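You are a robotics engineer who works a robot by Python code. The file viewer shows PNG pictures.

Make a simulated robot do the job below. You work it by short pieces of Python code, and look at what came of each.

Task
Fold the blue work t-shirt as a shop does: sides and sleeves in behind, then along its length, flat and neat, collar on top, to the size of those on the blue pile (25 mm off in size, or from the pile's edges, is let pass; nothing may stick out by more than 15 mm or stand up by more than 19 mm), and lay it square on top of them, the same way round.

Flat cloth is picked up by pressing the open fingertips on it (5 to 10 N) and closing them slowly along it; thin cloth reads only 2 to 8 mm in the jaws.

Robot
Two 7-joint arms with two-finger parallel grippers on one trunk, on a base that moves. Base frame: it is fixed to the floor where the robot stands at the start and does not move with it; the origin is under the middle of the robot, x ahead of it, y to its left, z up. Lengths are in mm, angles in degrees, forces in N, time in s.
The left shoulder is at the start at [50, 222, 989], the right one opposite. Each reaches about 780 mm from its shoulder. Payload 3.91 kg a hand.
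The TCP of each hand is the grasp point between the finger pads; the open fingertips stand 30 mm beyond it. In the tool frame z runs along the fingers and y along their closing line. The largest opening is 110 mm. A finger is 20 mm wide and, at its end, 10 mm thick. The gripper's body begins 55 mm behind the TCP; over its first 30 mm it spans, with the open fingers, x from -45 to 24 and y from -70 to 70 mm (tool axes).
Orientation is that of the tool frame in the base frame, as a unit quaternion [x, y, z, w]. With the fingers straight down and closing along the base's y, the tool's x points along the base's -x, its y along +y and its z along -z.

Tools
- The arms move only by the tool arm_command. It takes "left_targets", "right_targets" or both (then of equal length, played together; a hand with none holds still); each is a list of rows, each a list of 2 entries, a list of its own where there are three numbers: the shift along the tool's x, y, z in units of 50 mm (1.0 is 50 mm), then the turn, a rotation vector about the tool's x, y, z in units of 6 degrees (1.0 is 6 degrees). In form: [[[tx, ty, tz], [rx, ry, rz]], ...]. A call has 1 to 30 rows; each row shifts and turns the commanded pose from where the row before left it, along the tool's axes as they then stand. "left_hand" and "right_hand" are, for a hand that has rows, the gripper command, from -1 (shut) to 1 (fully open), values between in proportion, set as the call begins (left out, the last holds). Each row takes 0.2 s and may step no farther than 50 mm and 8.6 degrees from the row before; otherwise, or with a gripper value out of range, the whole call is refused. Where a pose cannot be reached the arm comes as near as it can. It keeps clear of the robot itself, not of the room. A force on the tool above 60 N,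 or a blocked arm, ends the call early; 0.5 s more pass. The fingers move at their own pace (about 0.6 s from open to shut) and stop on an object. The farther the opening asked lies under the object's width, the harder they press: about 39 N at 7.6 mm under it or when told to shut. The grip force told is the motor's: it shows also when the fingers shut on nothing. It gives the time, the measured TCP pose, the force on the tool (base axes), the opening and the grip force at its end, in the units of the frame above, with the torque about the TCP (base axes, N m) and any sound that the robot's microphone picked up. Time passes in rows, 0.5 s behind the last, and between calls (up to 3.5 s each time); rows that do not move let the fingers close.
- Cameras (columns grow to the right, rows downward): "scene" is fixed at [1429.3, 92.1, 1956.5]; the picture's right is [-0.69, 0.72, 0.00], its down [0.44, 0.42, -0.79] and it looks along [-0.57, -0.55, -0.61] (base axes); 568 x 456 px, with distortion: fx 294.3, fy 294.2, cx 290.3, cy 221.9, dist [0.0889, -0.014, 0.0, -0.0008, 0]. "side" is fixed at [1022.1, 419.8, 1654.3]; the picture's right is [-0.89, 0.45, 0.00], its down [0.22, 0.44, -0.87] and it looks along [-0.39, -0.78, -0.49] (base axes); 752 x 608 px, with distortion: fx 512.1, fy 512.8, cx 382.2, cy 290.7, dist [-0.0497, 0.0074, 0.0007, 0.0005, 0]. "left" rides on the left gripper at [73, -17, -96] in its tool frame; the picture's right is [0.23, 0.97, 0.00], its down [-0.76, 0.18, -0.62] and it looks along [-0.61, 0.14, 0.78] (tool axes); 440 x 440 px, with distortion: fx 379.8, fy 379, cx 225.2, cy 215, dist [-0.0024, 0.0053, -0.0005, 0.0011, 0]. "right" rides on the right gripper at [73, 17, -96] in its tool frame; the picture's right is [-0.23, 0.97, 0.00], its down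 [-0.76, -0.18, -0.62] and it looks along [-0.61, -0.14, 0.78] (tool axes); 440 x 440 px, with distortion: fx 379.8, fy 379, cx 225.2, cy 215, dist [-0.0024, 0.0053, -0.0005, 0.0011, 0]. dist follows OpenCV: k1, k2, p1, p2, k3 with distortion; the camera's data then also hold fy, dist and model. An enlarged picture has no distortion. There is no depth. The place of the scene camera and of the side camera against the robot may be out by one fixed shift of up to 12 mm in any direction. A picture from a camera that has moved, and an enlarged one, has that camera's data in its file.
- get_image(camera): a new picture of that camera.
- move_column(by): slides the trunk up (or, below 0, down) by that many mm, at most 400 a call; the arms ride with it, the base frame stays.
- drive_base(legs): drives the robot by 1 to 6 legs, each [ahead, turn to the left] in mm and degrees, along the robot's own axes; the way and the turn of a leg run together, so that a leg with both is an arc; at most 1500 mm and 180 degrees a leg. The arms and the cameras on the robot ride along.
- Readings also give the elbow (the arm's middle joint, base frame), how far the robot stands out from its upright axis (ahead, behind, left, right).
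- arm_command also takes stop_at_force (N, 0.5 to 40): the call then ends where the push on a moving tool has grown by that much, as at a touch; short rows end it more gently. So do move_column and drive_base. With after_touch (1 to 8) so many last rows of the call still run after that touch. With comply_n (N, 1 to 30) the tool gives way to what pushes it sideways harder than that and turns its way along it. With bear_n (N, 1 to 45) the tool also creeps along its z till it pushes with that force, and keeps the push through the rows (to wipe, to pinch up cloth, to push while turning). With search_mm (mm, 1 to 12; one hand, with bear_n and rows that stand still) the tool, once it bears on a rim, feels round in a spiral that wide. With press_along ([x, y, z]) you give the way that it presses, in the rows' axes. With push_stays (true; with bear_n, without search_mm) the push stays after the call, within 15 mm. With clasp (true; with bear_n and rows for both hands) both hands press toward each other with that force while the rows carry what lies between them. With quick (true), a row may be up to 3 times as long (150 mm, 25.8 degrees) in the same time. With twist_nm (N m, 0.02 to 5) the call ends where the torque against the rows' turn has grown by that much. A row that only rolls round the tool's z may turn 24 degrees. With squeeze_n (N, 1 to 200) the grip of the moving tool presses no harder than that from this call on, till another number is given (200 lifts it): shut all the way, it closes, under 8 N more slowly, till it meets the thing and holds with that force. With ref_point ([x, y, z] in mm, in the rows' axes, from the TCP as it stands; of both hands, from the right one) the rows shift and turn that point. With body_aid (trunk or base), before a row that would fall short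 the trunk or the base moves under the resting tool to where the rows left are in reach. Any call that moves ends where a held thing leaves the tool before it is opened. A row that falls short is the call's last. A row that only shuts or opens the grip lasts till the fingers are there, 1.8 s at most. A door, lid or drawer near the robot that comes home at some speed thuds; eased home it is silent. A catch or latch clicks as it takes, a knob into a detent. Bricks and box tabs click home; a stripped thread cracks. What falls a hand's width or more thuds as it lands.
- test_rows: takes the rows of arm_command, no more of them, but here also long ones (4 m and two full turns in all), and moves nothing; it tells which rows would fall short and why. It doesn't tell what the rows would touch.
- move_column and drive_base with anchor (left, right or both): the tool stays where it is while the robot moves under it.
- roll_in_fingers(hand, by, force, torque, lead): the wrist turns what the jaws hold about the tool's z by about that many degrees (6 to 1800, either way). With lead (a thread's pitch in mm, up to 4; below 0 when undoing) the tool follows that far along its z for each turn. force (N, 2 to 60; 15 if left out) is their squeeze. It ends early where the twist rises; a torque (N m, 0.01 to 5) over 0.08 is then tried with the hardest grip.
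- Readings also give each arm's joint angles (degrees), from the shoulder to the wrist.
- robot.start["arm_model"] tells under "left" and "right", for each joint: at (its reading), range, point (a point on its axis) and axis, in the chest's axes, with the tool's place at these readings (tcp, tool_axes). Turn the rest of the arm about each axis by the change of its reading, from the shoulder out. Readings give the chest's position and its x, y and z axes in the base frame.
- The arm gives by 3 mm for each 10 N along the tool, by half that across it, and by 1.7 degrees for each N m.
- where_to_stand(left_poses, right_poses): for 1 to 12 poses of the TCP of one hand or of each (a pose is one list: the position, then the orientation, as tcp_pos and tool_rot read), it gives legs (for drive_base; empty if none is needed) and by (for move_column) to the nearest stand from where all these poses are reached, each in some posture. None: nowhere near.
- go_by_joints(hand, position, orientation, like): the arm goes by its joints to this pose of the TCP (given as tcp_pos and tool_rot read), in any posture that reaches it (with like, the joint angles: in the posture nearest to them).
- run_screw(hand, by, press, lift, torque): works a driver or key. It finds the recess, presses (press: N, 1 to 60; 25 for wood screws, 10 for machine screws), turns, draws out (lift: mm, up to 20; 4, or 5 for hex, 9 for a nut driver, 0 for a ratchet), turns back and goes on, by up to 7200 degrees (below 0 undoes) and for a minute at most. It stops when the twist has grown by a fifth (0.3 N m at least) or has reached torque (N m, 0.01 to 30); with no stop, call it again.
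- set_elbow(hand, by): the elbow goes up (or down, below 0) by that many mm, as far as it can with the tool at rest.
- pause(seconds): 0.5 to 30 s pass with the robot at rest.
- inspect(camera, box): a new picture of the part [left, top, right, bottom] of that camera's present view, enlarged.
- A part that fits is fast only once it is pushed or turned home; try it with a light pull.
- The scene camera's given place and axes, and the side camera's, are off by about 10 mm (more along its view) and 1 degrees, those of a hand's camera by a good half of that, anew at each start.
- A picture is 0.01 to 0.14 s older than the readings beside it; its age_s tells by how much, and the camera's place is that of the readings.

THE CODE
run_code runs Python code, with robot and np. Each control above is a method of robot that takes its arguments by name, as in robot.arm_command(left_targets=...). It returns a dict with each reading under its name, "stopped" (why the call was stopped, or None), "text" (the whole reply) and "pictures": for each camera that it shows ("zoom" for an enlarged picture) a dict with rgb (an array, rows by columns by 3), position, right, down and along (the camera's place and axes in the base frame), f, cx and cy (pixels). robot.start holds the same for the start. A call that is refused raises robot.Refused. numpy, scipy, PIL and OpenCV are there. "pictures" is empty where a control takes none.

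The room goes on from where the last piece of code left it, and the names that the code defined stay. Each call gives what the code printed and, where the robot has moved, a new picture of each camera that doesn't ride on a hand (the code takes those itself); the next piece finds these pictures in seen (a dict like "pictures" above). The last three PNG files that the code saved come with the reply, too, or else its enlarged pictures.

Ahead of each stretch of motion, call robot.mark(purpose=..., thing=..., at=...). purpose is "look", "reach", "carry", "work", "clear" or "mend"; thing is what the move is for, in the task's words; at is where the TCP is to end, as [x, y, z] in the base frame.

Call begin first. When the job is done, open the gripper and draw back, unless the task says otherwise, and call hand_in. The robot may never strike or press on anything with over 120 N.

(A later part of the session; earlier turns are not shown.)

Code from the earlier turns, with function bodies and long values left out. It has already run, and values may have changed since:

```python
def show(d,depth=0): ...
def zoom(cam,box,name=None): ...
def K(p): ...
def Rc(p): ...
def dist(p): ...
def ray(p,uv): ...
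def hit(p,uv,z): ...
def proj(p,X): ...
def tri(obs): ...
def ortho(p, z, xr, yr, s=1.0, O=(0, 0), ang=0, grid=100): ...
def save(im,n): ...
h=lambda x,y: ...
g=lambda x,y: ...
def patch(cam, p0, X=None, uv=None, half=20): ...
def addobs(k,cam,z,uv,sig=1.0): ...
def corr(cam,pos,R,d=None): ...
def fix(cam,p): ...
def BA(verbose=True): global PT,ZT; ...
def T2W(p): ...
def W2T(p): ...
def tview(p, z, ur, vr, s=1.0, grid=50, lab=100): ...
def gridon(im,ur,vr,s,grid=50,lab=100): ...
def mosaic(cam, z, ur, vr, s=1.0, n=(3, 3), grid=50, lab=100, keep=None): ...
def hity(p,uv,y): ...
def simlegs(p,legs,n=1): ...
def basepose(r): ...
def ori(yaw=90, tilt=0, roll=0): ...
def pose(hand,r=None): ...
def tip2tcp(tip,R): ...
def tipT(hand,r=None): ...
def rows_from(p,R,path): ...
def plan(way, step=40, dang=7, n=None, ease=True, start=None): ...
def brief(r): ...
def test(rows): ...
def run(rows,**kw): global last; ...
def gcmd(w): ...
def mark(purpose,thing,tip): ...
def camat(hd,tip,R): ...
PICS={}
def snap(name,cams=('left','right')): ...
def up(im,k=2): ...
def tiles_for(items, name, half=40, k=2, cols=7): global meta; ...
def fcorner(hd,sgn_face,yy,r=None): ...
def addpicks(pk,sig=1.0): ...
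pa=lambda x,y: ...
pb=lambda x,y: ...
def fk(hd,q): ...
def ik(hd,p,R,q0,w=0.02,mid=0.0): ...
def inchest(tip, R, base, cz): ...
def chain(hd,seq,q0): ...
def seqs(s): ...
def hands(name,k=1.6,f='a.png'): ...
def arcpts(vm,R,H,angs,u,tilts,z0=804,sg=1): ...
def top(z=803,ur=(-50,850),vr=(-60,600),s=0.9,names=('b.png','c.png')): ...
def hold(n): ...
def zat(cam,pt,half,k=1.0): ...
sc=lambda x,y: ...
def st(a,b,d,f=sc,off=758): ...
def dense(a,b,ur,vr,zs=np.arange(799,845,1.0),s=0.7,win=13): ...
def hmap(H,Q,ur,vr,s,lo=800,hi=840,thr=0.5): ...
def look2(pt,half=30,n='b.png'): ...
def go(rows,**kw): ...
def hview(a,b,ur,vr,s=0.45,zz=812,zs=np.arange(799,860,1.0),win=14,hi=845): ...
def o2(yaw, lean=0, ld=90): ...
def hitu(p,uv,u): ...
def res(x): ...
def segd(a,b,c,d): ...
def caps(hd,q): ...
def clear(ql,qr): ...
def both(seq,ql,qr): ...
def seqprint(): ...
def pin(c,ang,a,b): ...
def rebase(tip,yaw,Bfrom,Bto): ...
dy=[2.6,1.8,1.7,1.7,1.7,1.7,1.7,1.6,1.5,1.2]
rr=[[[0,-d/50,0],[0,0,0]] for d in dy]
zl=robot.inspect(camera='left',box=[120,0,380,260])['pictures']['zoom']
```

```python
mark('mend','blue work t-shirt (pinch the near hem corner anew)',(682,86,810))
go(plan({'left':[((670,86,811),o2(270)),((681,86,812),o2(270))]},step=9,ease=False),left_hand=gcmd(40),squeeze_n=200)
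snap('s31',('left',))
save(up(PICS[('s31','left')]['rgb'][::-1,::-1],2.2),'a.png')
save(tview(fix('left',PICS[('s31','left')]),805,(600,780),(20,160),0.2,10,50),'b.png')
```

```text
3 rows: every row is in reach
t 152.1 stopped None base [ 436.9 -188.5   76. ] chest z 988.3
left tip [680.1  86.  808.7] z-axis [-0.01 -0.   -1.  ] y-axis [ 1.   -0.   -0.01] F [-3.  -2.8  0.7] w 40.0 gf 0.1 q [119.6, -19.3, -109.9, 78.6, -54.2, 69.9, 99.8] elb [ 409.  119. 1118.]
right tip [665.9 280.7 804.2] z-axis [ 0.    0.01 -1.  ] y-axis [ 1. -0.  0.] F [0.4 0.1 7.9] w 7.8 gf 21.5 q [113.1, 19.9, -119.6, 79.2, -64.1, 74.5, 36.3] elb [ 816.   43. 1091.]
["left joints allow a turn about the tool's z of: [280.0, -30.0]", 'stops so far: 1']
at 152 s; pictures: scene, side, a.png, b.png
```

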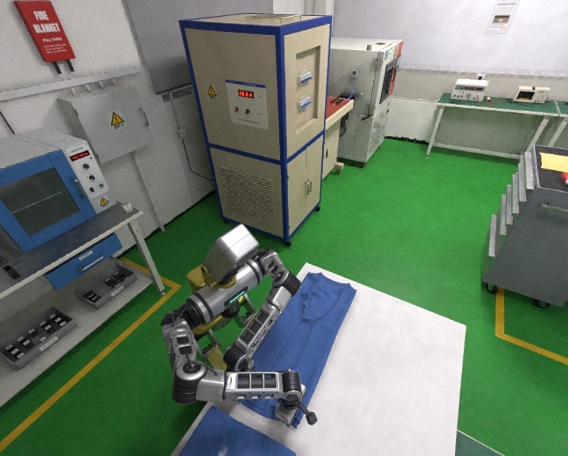

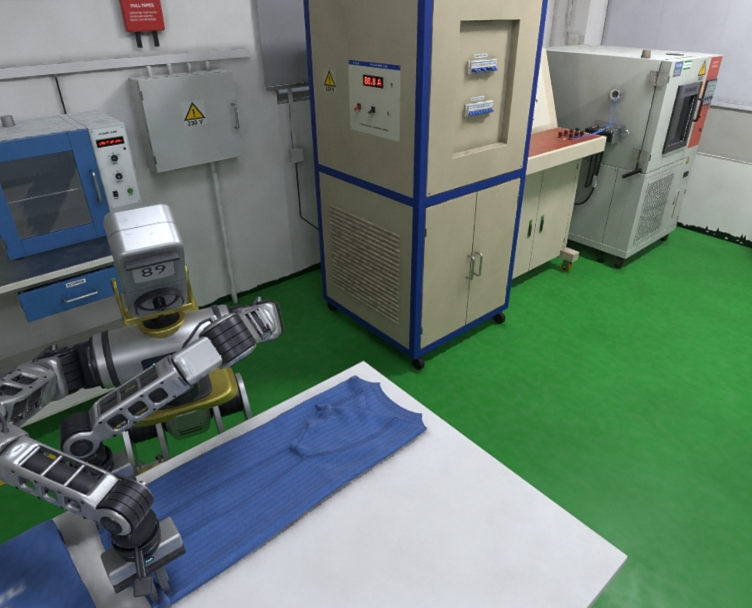

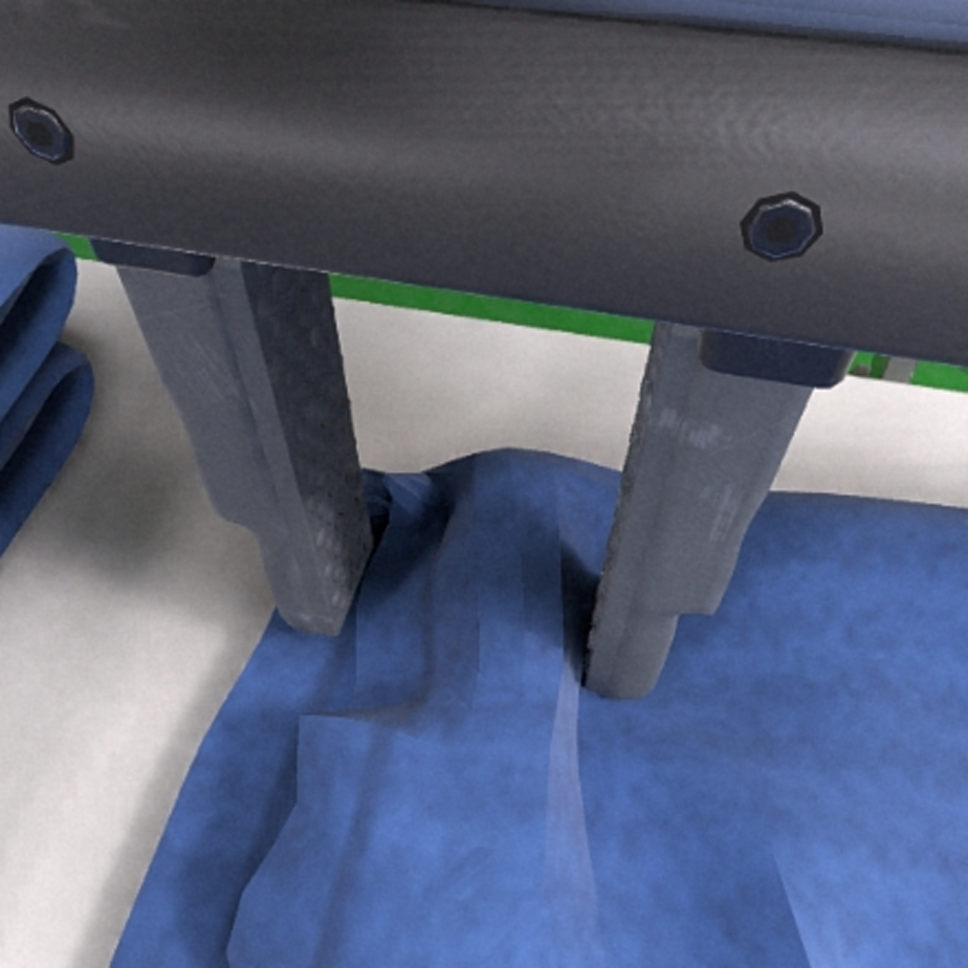

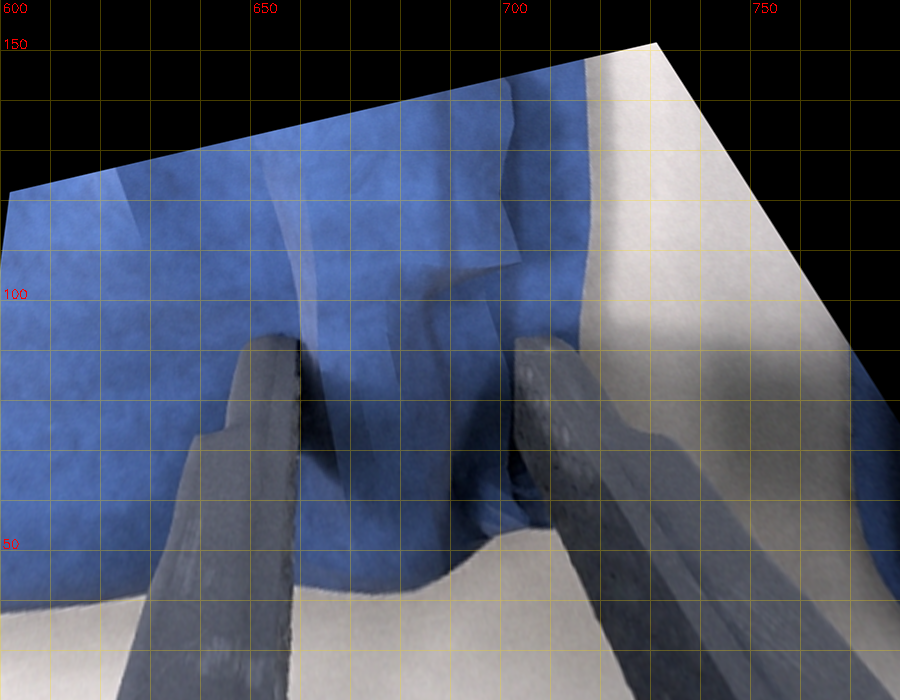

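```python
go(plan({'left':[((682.5,86,807),o2(270,2.5,180))]},step=4,ease=False))
run({'left':hold(5)},bear_n=10)
R0=pose('left')[1]; ax=R0.inv().apply((o2(270,1,180)*o2(270).inv()).as_rotvec()); ax=np.degrees(ax); print(ax)
dy=[2.0,1.5,1.4,1.4,1.3,1.3,1.2,1.1,1.0]; dr=[.1,.15,.2,.25,.3,.4,.5,.5,.4]
run({'left':[[[0,-d/50,0],[float(x) for x in ax*q/6]] for d,q in zip(dy,dr)]},bear_n=10,squeeze_n=7.9,left_hand=-1)
run({'left':hold(2)},squeeze_n=25,left_hand=-1)
snap('s32'); hands('s32')
```

```text
1 rows: every row is in reach
t 153.2 stopped None base [ 436.9 -188.5   76. ] chest z 988.3
left tip [682.4  86.6 806.5] z-axis [-0.03  0.   -1.  ] y-axis [ 1.    0.   -0.03] F [-1.5 -1.5  3.7] w 40.0 gf 0.0 q [119.0, -21.1, -110.4, 75.8, -53.5, 72.0, 99.3] elb [ 416.  115. 1114.]
right tip [666.  280.7 804.2] z-axis [ 0.    0.01 -1.  ] y-axis [ 1. -0.  0.] F [0.3 0.  8.4] w 7.8 gf 21.2 q [113.1, 19.9, -119.6, 79.2, -64.1, 74.5, 36.3] elb [ 816.   43. 1091.]
["left joints allow a turn about the tool's z of: [280.0, -10.0]", 'stops so far: 1']
t 154.4 stopped None base [ 436.9 -188.5   76. ] chest z 988.4
left tip [682.7  86.5 803.2] z-axis [-0.03  0.   -1.  ] y-axis [ 1.    0.   -0.03] F [-3.6  0.   9.6] w 40.0 gf 0.2 q [118.7, -21.2, -110.7, 75.8, -53.8, 71.6, 99.5] elb [ 418.  116. 1112.]
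right tip [665.9 280.6 804.2] z-axis [ 0.    0.01 -1.  ] y-axis [ 1. -0.  0.] F [0.5 0.4 8.1] w 7.8 gf 21.1 q [113.0, 19.9, -119.6, 79.2, -64.2, 74.5, 36.3] elb [ 816.   43. 1091.]
["left joints allow a turn about the tool's z of: [280.0, -10.0]", 'stops so far: 1']
[0.99999015 0.00382716 0.00224648]
t 156.9 stopped None base [ 436.9 -188.6   76. ] chest z 988.3
left tip [669.6  86.6 803.1] z-axis [-0.09 -0.   -1.  ] y-axis [ 1.    0.   -0.09] F [ 1.4 -4.  11.2] w 7.8 gf 5.3 q [119.0, -21.0, -111.0, 76.4, -52.9, 74.0, 99.1] elb [ 416.  115. 1113.]
right tip [665.9 280.6 804.3] z-axis [ 0.    0.01 -1.  ] y-axis [ 1. -0.  0.] F [0.4 0.8 7.2] w 7.8 gf 21.3 q [113.1, 19.9, -119.6, 79.2, -64.2, 74.5, 36.3] elb [ 816.   43. 1091.]
["left joints allow a turn about the tool's z of: [280.0, -10.0]", 'stops so far: 1']
t 157.5 stopped None base [ 436.9 -188.5   76. ] chest z 988.3
left tip [669.8  86.6 803.2] z-axis [-0.09  0.   -1.  ] y-axis [ 1.   -0.   -0.09] F [ 0.7 -2.2  9.2] w 5.5 gf 24.3 q [119.0, -21.0, -111.0, 76.3, -53.0, 74.0, 99.0] elb [ 416.  115. 1113.]
right tip [665.9 280.6 804.3] z-axis [ 0.    0.01 -1.  ] y-axis [ 1. -0.  0.] F [0.4 0.5 7.8] w 7.8 gf 21.8 q [113.1, 19.9, -119.6, 79.2, -64.2, 74.5, 36.3] elb [ 816.   43. 1091.]
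["left joints allow a turn about the tool's z of: [280.0, -10.0]", 'stops so far: 1']
at 158 s; pictures: scene, side, a.png
```

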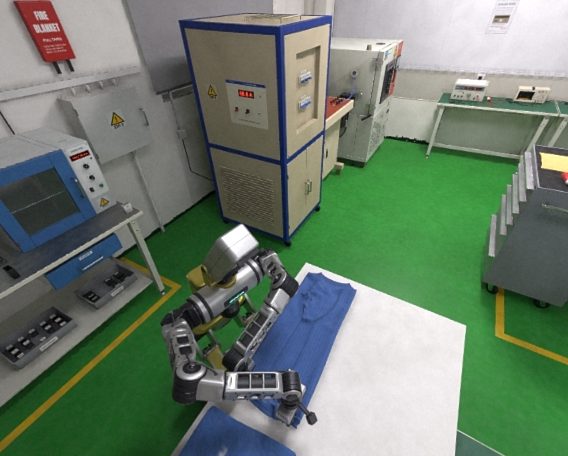

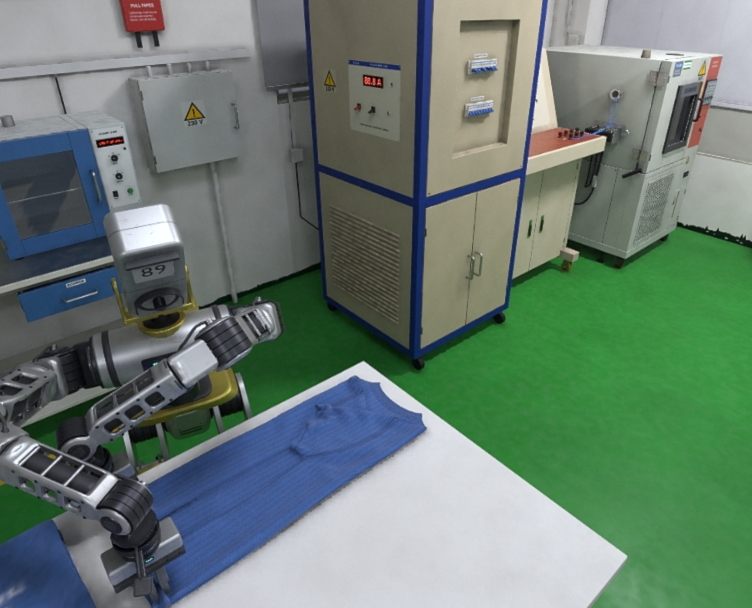

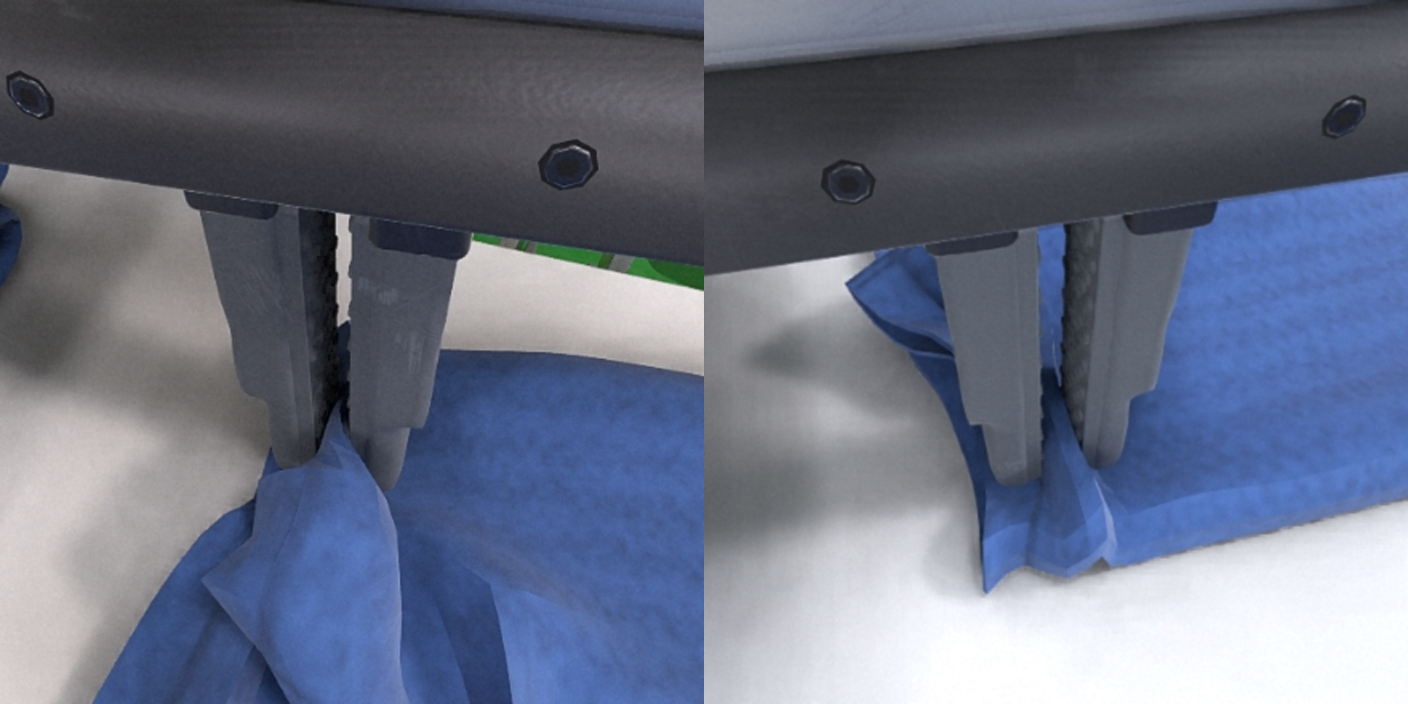

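```python
mark('work','blue work t-shirt (fold hem up to the collar)',(575,86,885))
go(plan({'left':[((652,86,820),o2(270,3,180)),((575,86,888),o2(270))],'right':[((649,280.5,820),o2(270)),((573,280.5,888),o2(270))]},step=15))
snap('s33'); hands('s33')
a,b=look2((600,185,840),38)
```

```text
10 rows: every row is in reach
t 160.2 stopped None base [ 436.9 -188.5   76. ] chest z 988.2
left tip [575.1  85.5 885. ] z-axis [-0.01  0.   -1.  ] y-axis [ 1.   -0.   -0.01] F [ 0.5 -1.4  1.7] w 5.5 gf 23.7 q [130.7, 2.0, -104.2, 102.3, -50.8, 73.1, 102.8] elb [ 301.  133. 1179.]
right tip [573.  281.  884.1] z-axis [-0.01 -0.01 -1.  ] y-axis [ 1.    0.01 -0.01] F [ 0.6  0.2 -1.4] w 7.8 gf 20.9 q [118.2, 7.4, -112.0, 70.4, -56.9, 84.4, 41.3] elb [ 753.   57. 1122.]
["left joints allow a turn about the tool's z of: [290.0, -90.0]", "right joints allow a turn about the tool's z of: [150.0, -220.0]", 'stops so far: 1']
at 160 s; pictures: scene, side, a.png, b.png
```

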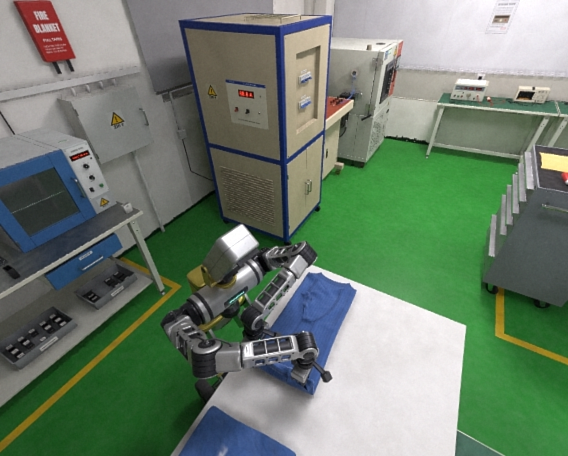

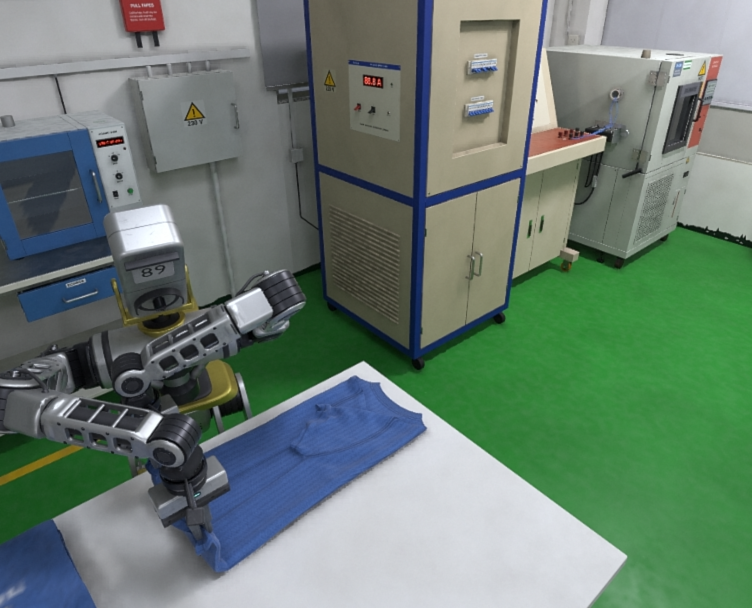

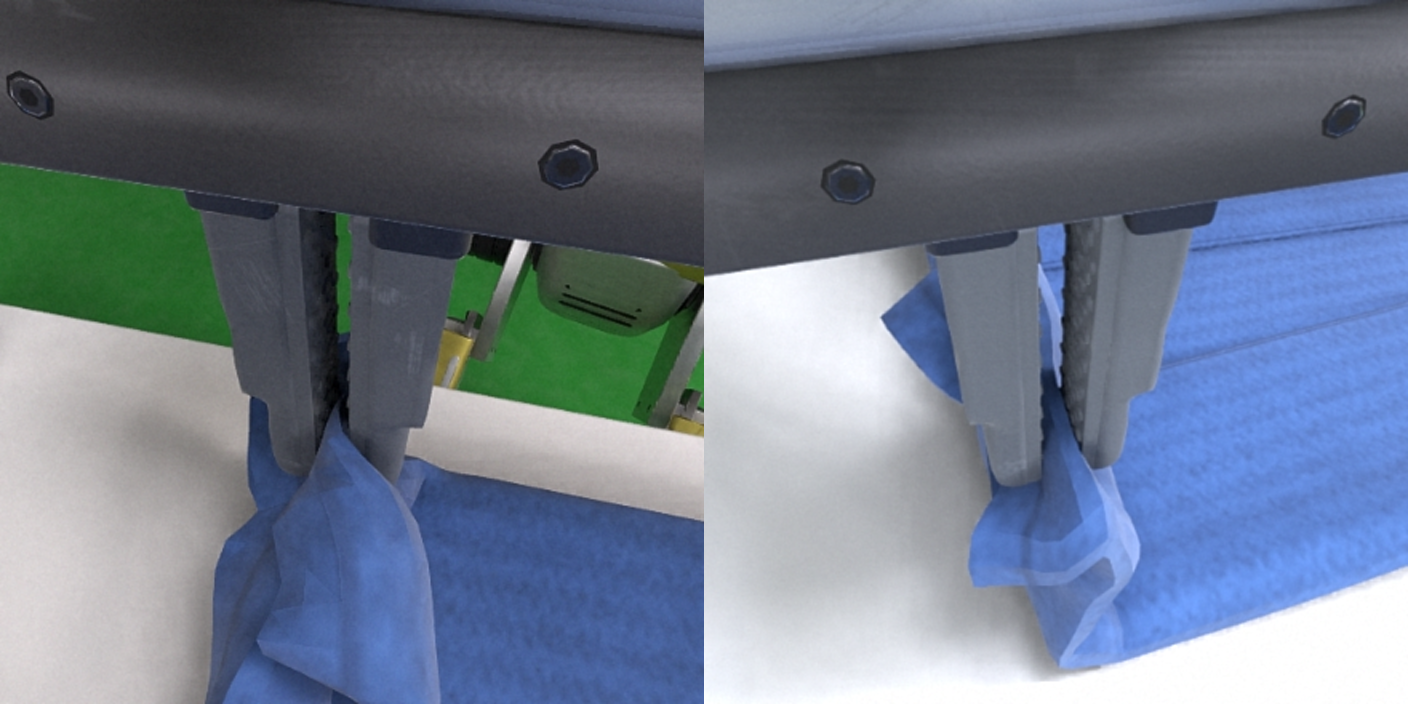

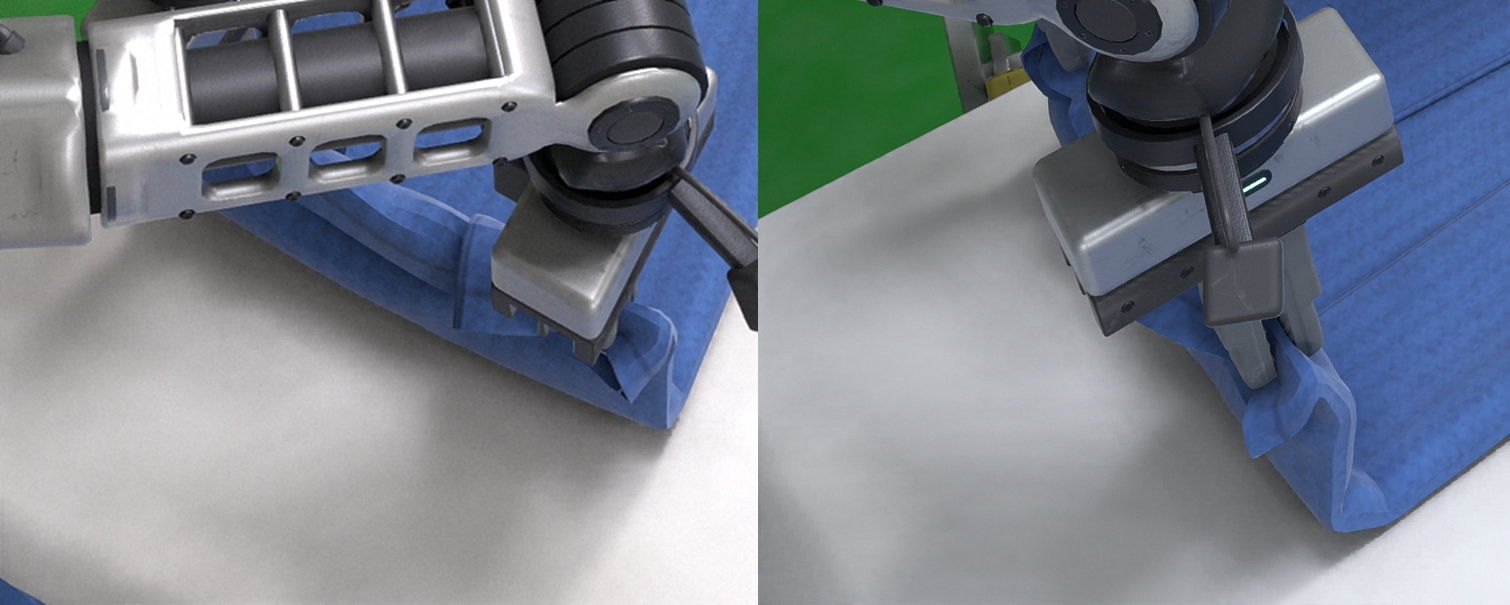

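```python
mark('work','blue work t-shirt (fold hem up to the collar)',(475,86,985))
go(plan({'left':[((475,86,985),o2(270))],'right':[((473,280.5,985),o2(270))]},step=20))
last=robot.drive_base(legs=[[0,34]],anchor='both'); brief(last)
snap('s34'); hands('s34')
a,b=look2((480,185,880),42)
```

```text
9 rows: every row is in reach
t 162.9 stopped None base [ 436.9 -188.5   76. ] chest z 988.3
left tip [474.   85.7 984.2] z-axis [ 0. -0. -1.] y-axis [1.   0.01 0.  ] F [ 0.5 -2.3 -0.4] w 5.5 gf 24.4 q [140.2, 23.3, -96.8, 111.3, -42.3, 87.0, 98.4] elb [ 185.  113. 1203.]
right tip [473.1 279.6 984.5] z-axis [ 0. -0. -1.] y-axis [ 1. -0.  0.] F [-0.4  0.3 -0.2] w 7.8 gf 21.1 q [124.0, -12.6, -105.0, 43.6, -51.2, 99.8, 41.2] elb [ 645.   58. 1144.]
["left joints allow a turn about the tool's z of: [290.0, -100.0]", "right joints allow a turn about the tool's z of: [140.0, -210.0]", 'stops so far: 1']
t 168.6 stopped None base [ 439.4 -189.2  109.5] chest z 987.8
left tip [475.6  85.9 984.2] z-axis [ 0.01  0.   -1.  ] y-axis [1.   0.   0.01] F [-1.9 -0.3  0.3] w 5.5 gf 24.2 q [135.0, -7.4, -87.6, 86.4, -45.3, 88.6, 74.8] elb [ 201.   -4. 1195.]
right tip [474.8 280.7 984.6] z-axis [-0. -0. -1.] y-axis [ 1. -0. -0.] F [ 0.2 -0.7  0.1] w 7.8 gf 21.3 q [138.5, 36.7, -117.5, 90.6, -52.8, 94.8, 66.1] elb [ 729.  149. 1168.]
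['stops so far: 1']
at 169 s; pictures: scene, side, a.png, b.png
```

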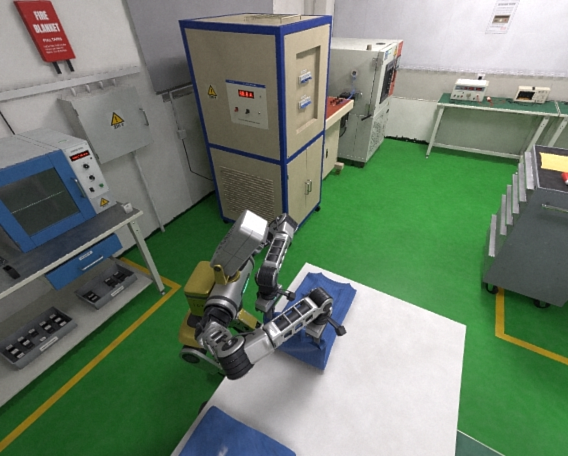

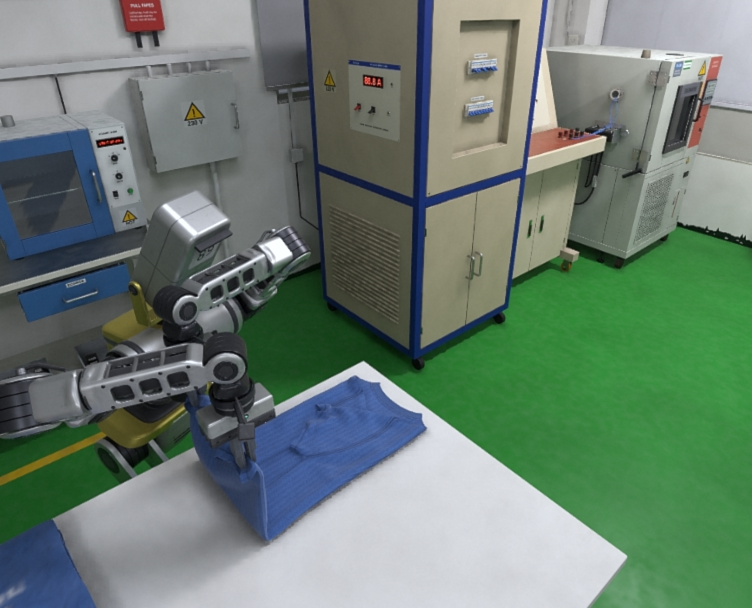

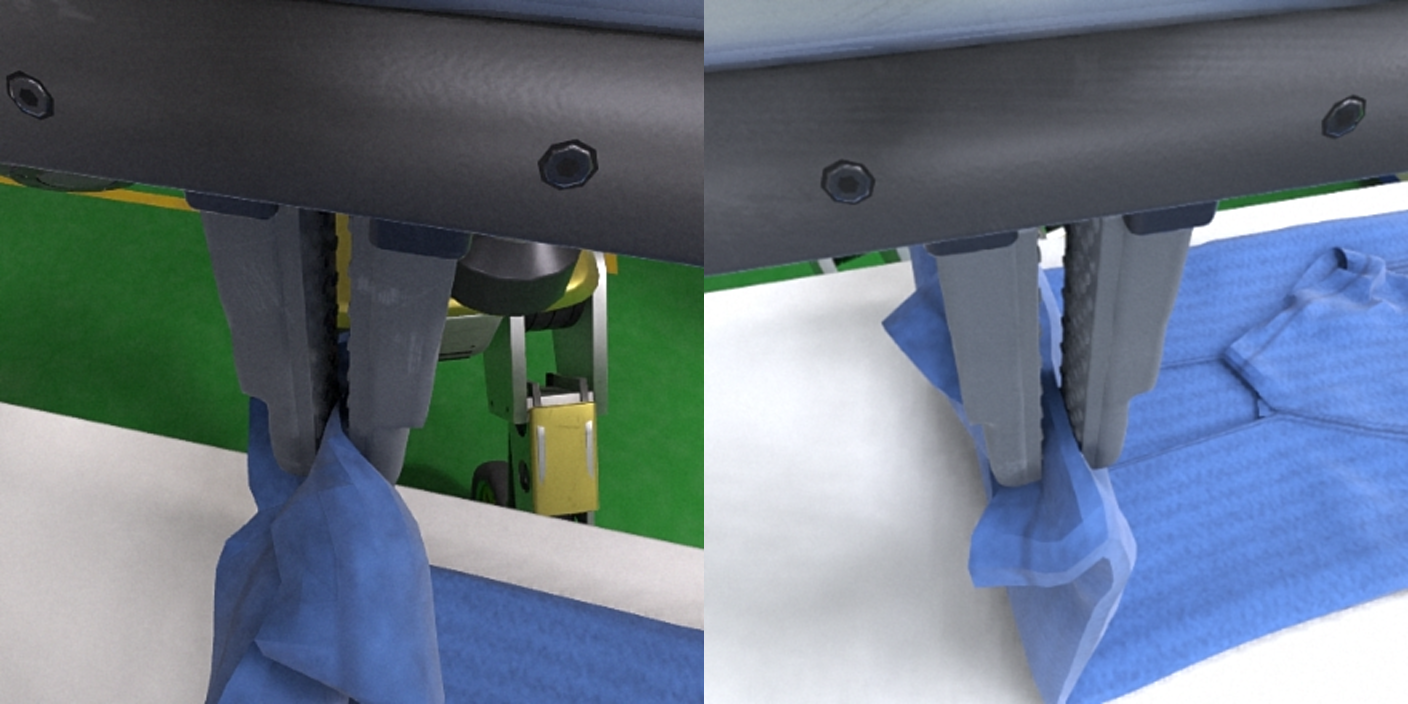

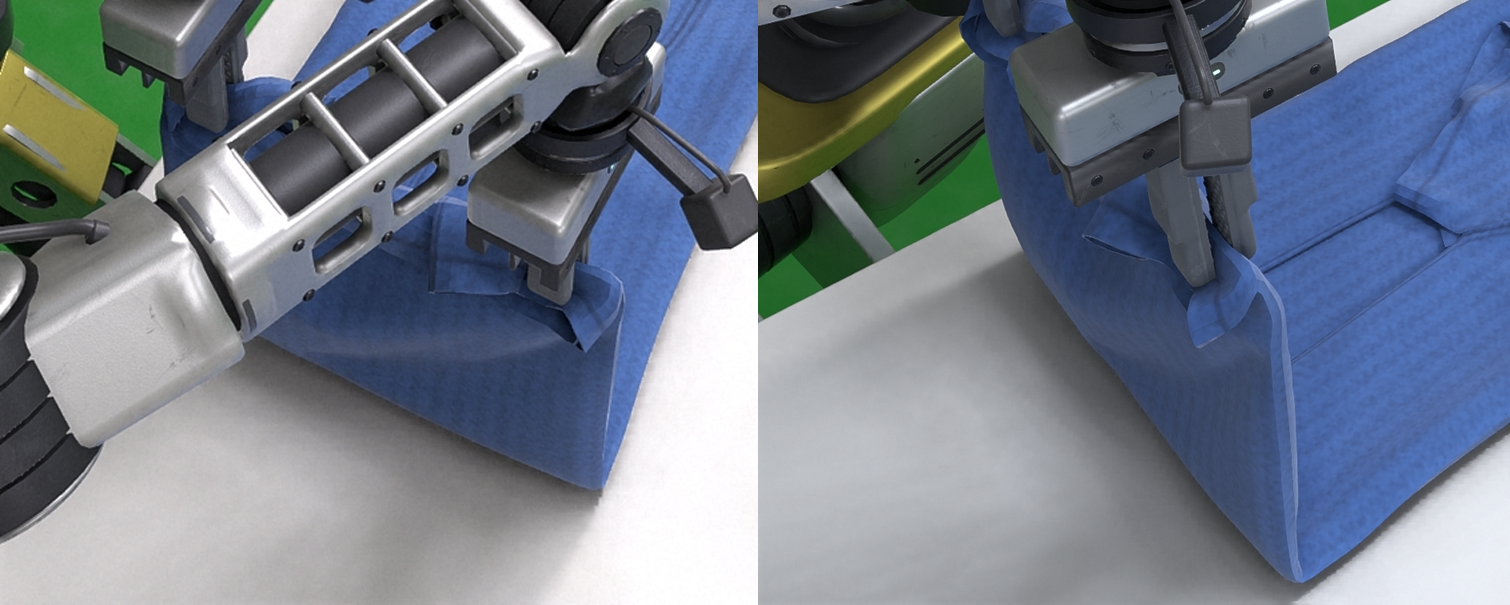

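```python
mark('work','blue work t-shirt (fold hem up to the collar)',(295,86,995))
Pp=[(420,1040,0),(375,1056,4),(335,1030,8),(297,995,12)]
go(plan({'left':[((u+1,86,z),o2(270,t,0)) for u,z,t in Pp],'right':[((u,280.5,z),o2(270,t,0)) for u,z,t in Pp]},step=20))
last=robot.drive_base(legs=[[38,32]],anchor='both'); brief(last)
snap('s35'); hands('s35')
a,b=look2((320,185,880),45)
```

```text
13 rows: every row is in reach
t 172.3 stopped None base [ 439.4 -189.2  109.5] chest z 987.8
left tip [298.1  86.1 995.6] z-axis [ 0.2   0.   -0.98] y-axis [ 0.98 -0.    0.2 ] F [ 0.  -2.6  0.5] w 5.5 gf 23.2 q [125.2, 31.0, -85.3, 107.5, -48.2, 90.9, 62.4] elb [  14.  -61. 1142.]
right tip [297.3 280.5 994.9] z-axis [ 0.21  0.   -0.98] y-axis [0.98 0.   0.21] F [ 0.5  0.4 -0.2] w 7.5 gf 20.9 q [125.3, -7.3, -115.2, 41.1, -51.3, 109.8, 62.3] elb [ 499.  142. 1150.]
["left joints allow a turn about the tool's z of: [250.0, -150.0]", "right joints allow a turn about the tool's z of: [120.0, -230.0]", 'stops so far: 1']
t 177.8 stopped stopped in leg 1: the robot was blocked (the scanner: something stands in the base's way); the commanded pose is now the measured one base [ 431.2 -177.9  125.3] chest z 988.7
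left tip [298.9  86.1 995.9] z-axis [ 0.21  0.   -0.98] y-axis [0.98 0.   0.21] F [-2.1 -1.6  0.4] w 5.5 gf 22.7 q [124.2, 14.9, -83.5, 98.5, -47.7, 89.2, 54.0] elb [  37.  -96. 1155.]
right tip [298.3 281.9 994.5] z-axis [ 0.21  0.   -0.98] y-axis [ 0.98 -0.    0.21] F [ 0.1  0.3 -2.1] w 7.5 gf 20.7 q [135.3, 19.1, -120.4, 74.0, -48.8, 103.9, 78.9] elb [ 532.  213. 1185.]
['stops so far: 2', "stopped in leg 1: the robot was blocked (the scanner: something stands in the base's way); the commanded pose is now the measured one"]
at 178 s; pictures: scene, side, a.png, b.png
```

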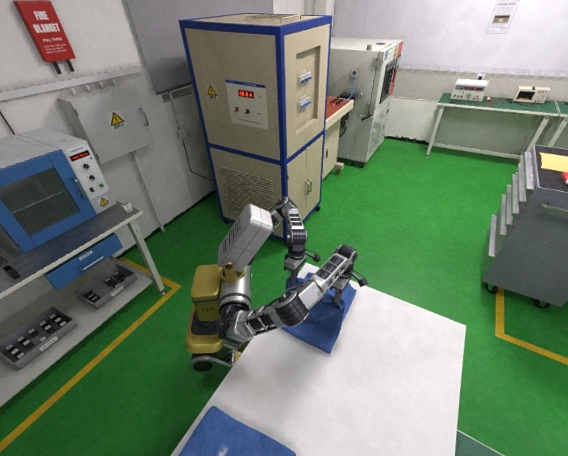

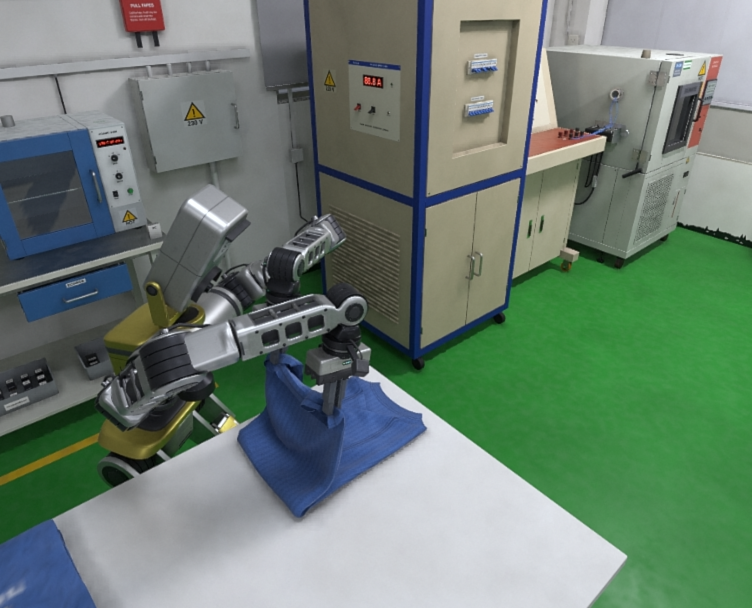

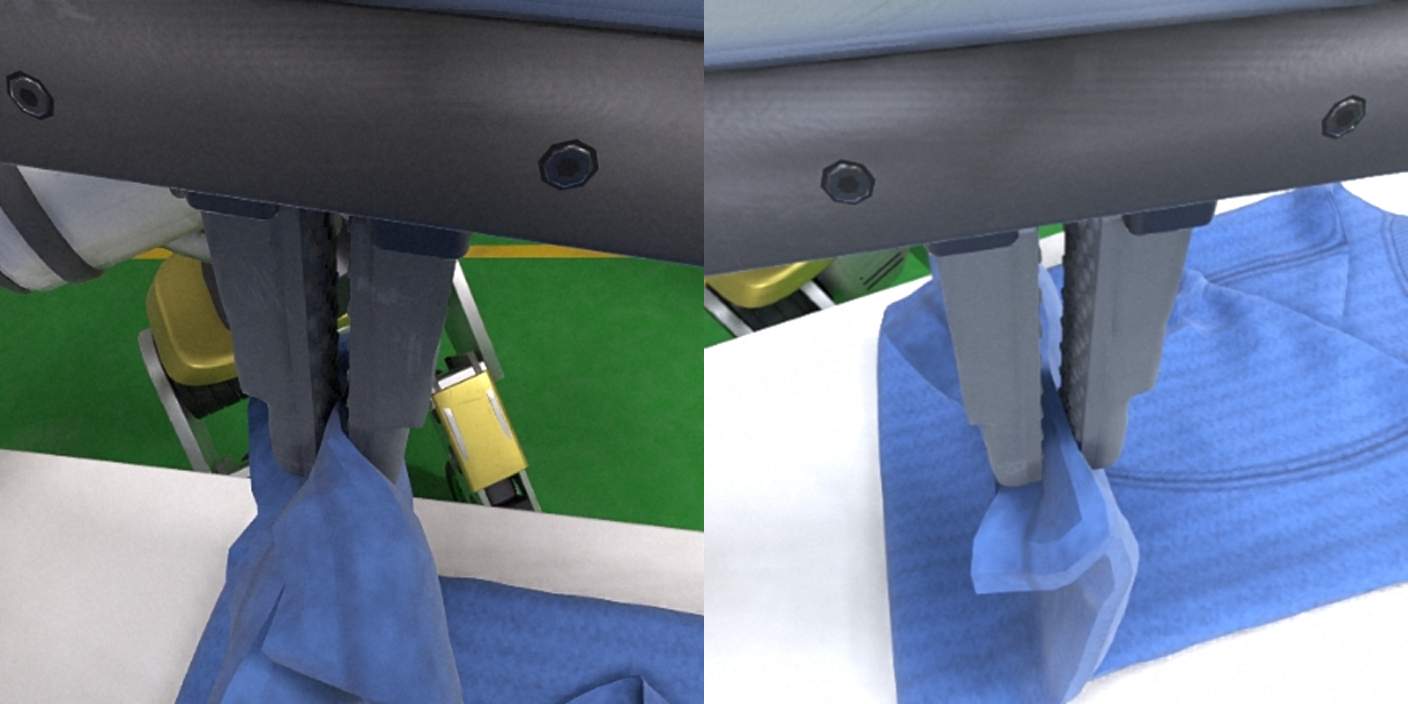

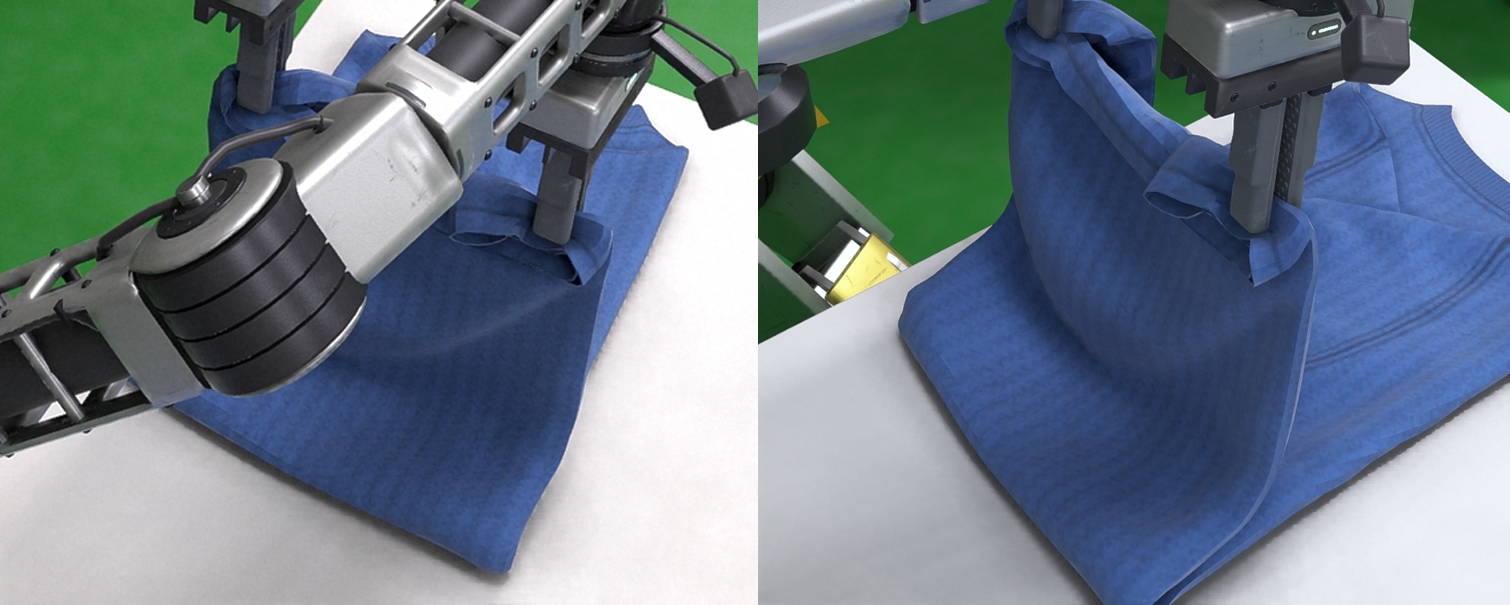

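```python
top(812,(-20,520),(-20,400),0.7)
for t in(0,5,10):
    Pp=[(205,908,max(t,6)),(112,832,t)]
    test(plan({'left':[((u+1,86,z),o2(270,tt,0)) for u,z,tt in Pp],'right':[((u,280.5,z),o2(270,tt,0)) for u,z,tt in Pp]},step=20))
```

```text
15 rows: every row is in reach
15 rows: every row is in reach
15 rows: every row is in reach
at 178 s; pictures: scene, side, b.png, c.png
```

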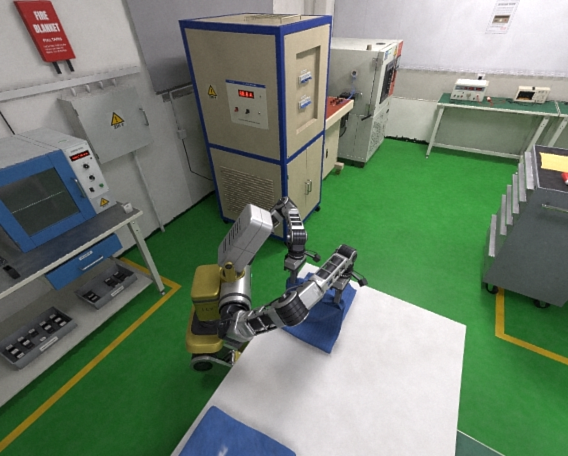

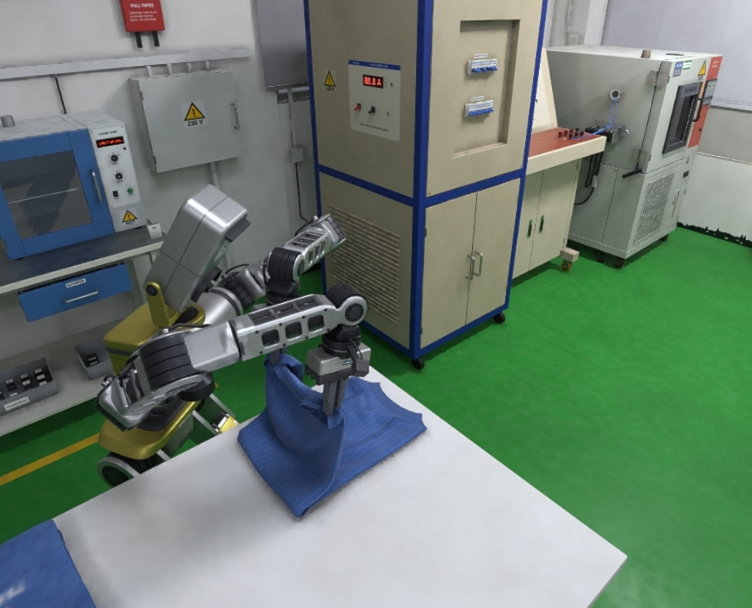

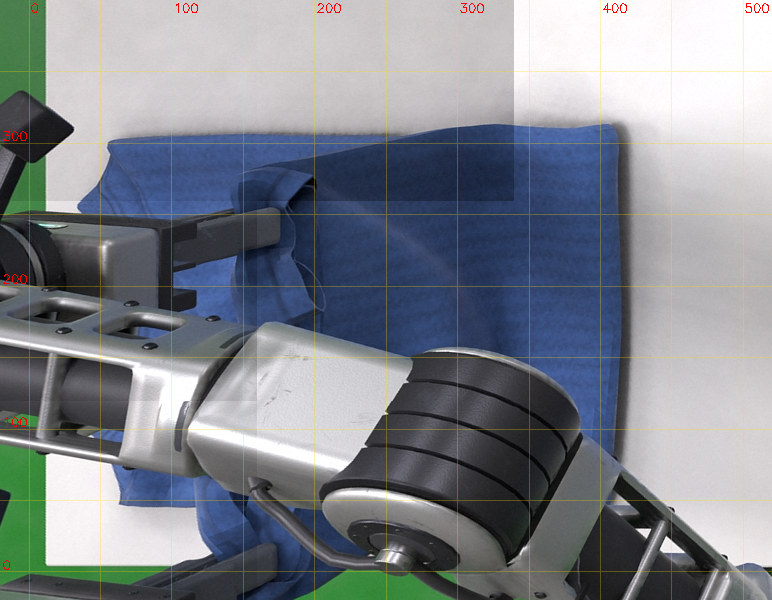

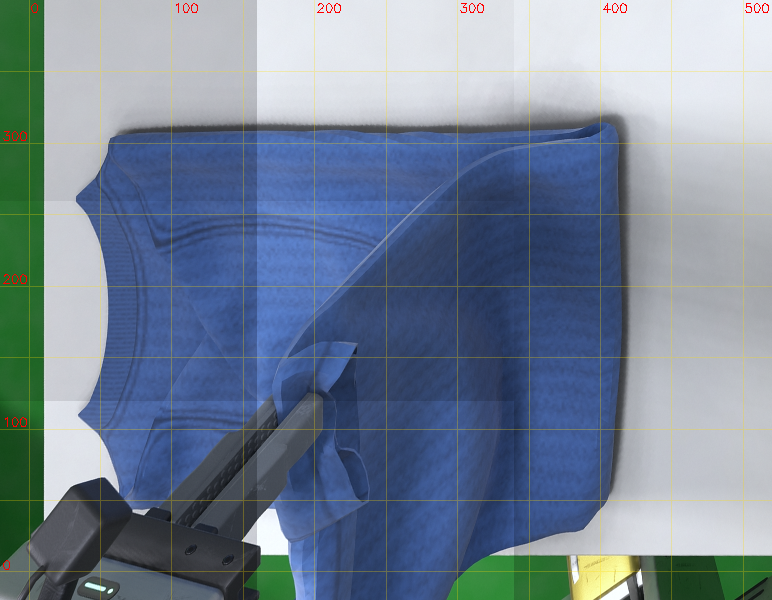

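```python
mark('work','blue work t-shirt (fold hem up to the collar)',(114,79,836))
Pp=[(238,962,10,-2),(172,900,10,-5),(113,836,10,-7)]
go(plan({'left':[((u+1,86+dv,z),o2(270,tt,0)) for u,z,tt,dv in Pp],'right':[((u,280.5+dv,z),o2(270,tt,0)) for u,z,tt,dv in Pp]},step=16))
snap('s36'); hands('s36')
top(820,(-20,520),(-20,400),0.7)
```

```text
18 rows: every row is in reach
t 181.8 stopped None base [ 431.2 -177.9  125.3] chest z 988.6
left tip [113.3  79.1 836.5] z-axis [ 0.18  0.   -0.98] y-axis [0.98 0.   0.18] F [ 3.1  0.3 -0.1] w 5.5 gf 23.0 q [106.1, 41.2, -97.4, 108.3, -68.9, 84.1, 30.7] elb [ -57. -178. 1052.]
right tip [113.  273.5 835.8] z-axis [ 0.18  0.   -0.98] y-axis [ 0.98 -0.    0.18] F [ 0.7 -0.2 -1.3] w 7.5 gf 20.6 q [101.3, -20.3, -123.4, 14.6, -55.5, 101.0, 67.1] elb [ 333.  148. 1032.]
["left joints allow a turn about the tool's z of: [200.0, -160.0]", "right joints allow a turn about the tool's z of: [100.0, -240.0]", 'stops so far: 2']
at 182 s; pictures: scene, side, a.png, b.png, c.png
```

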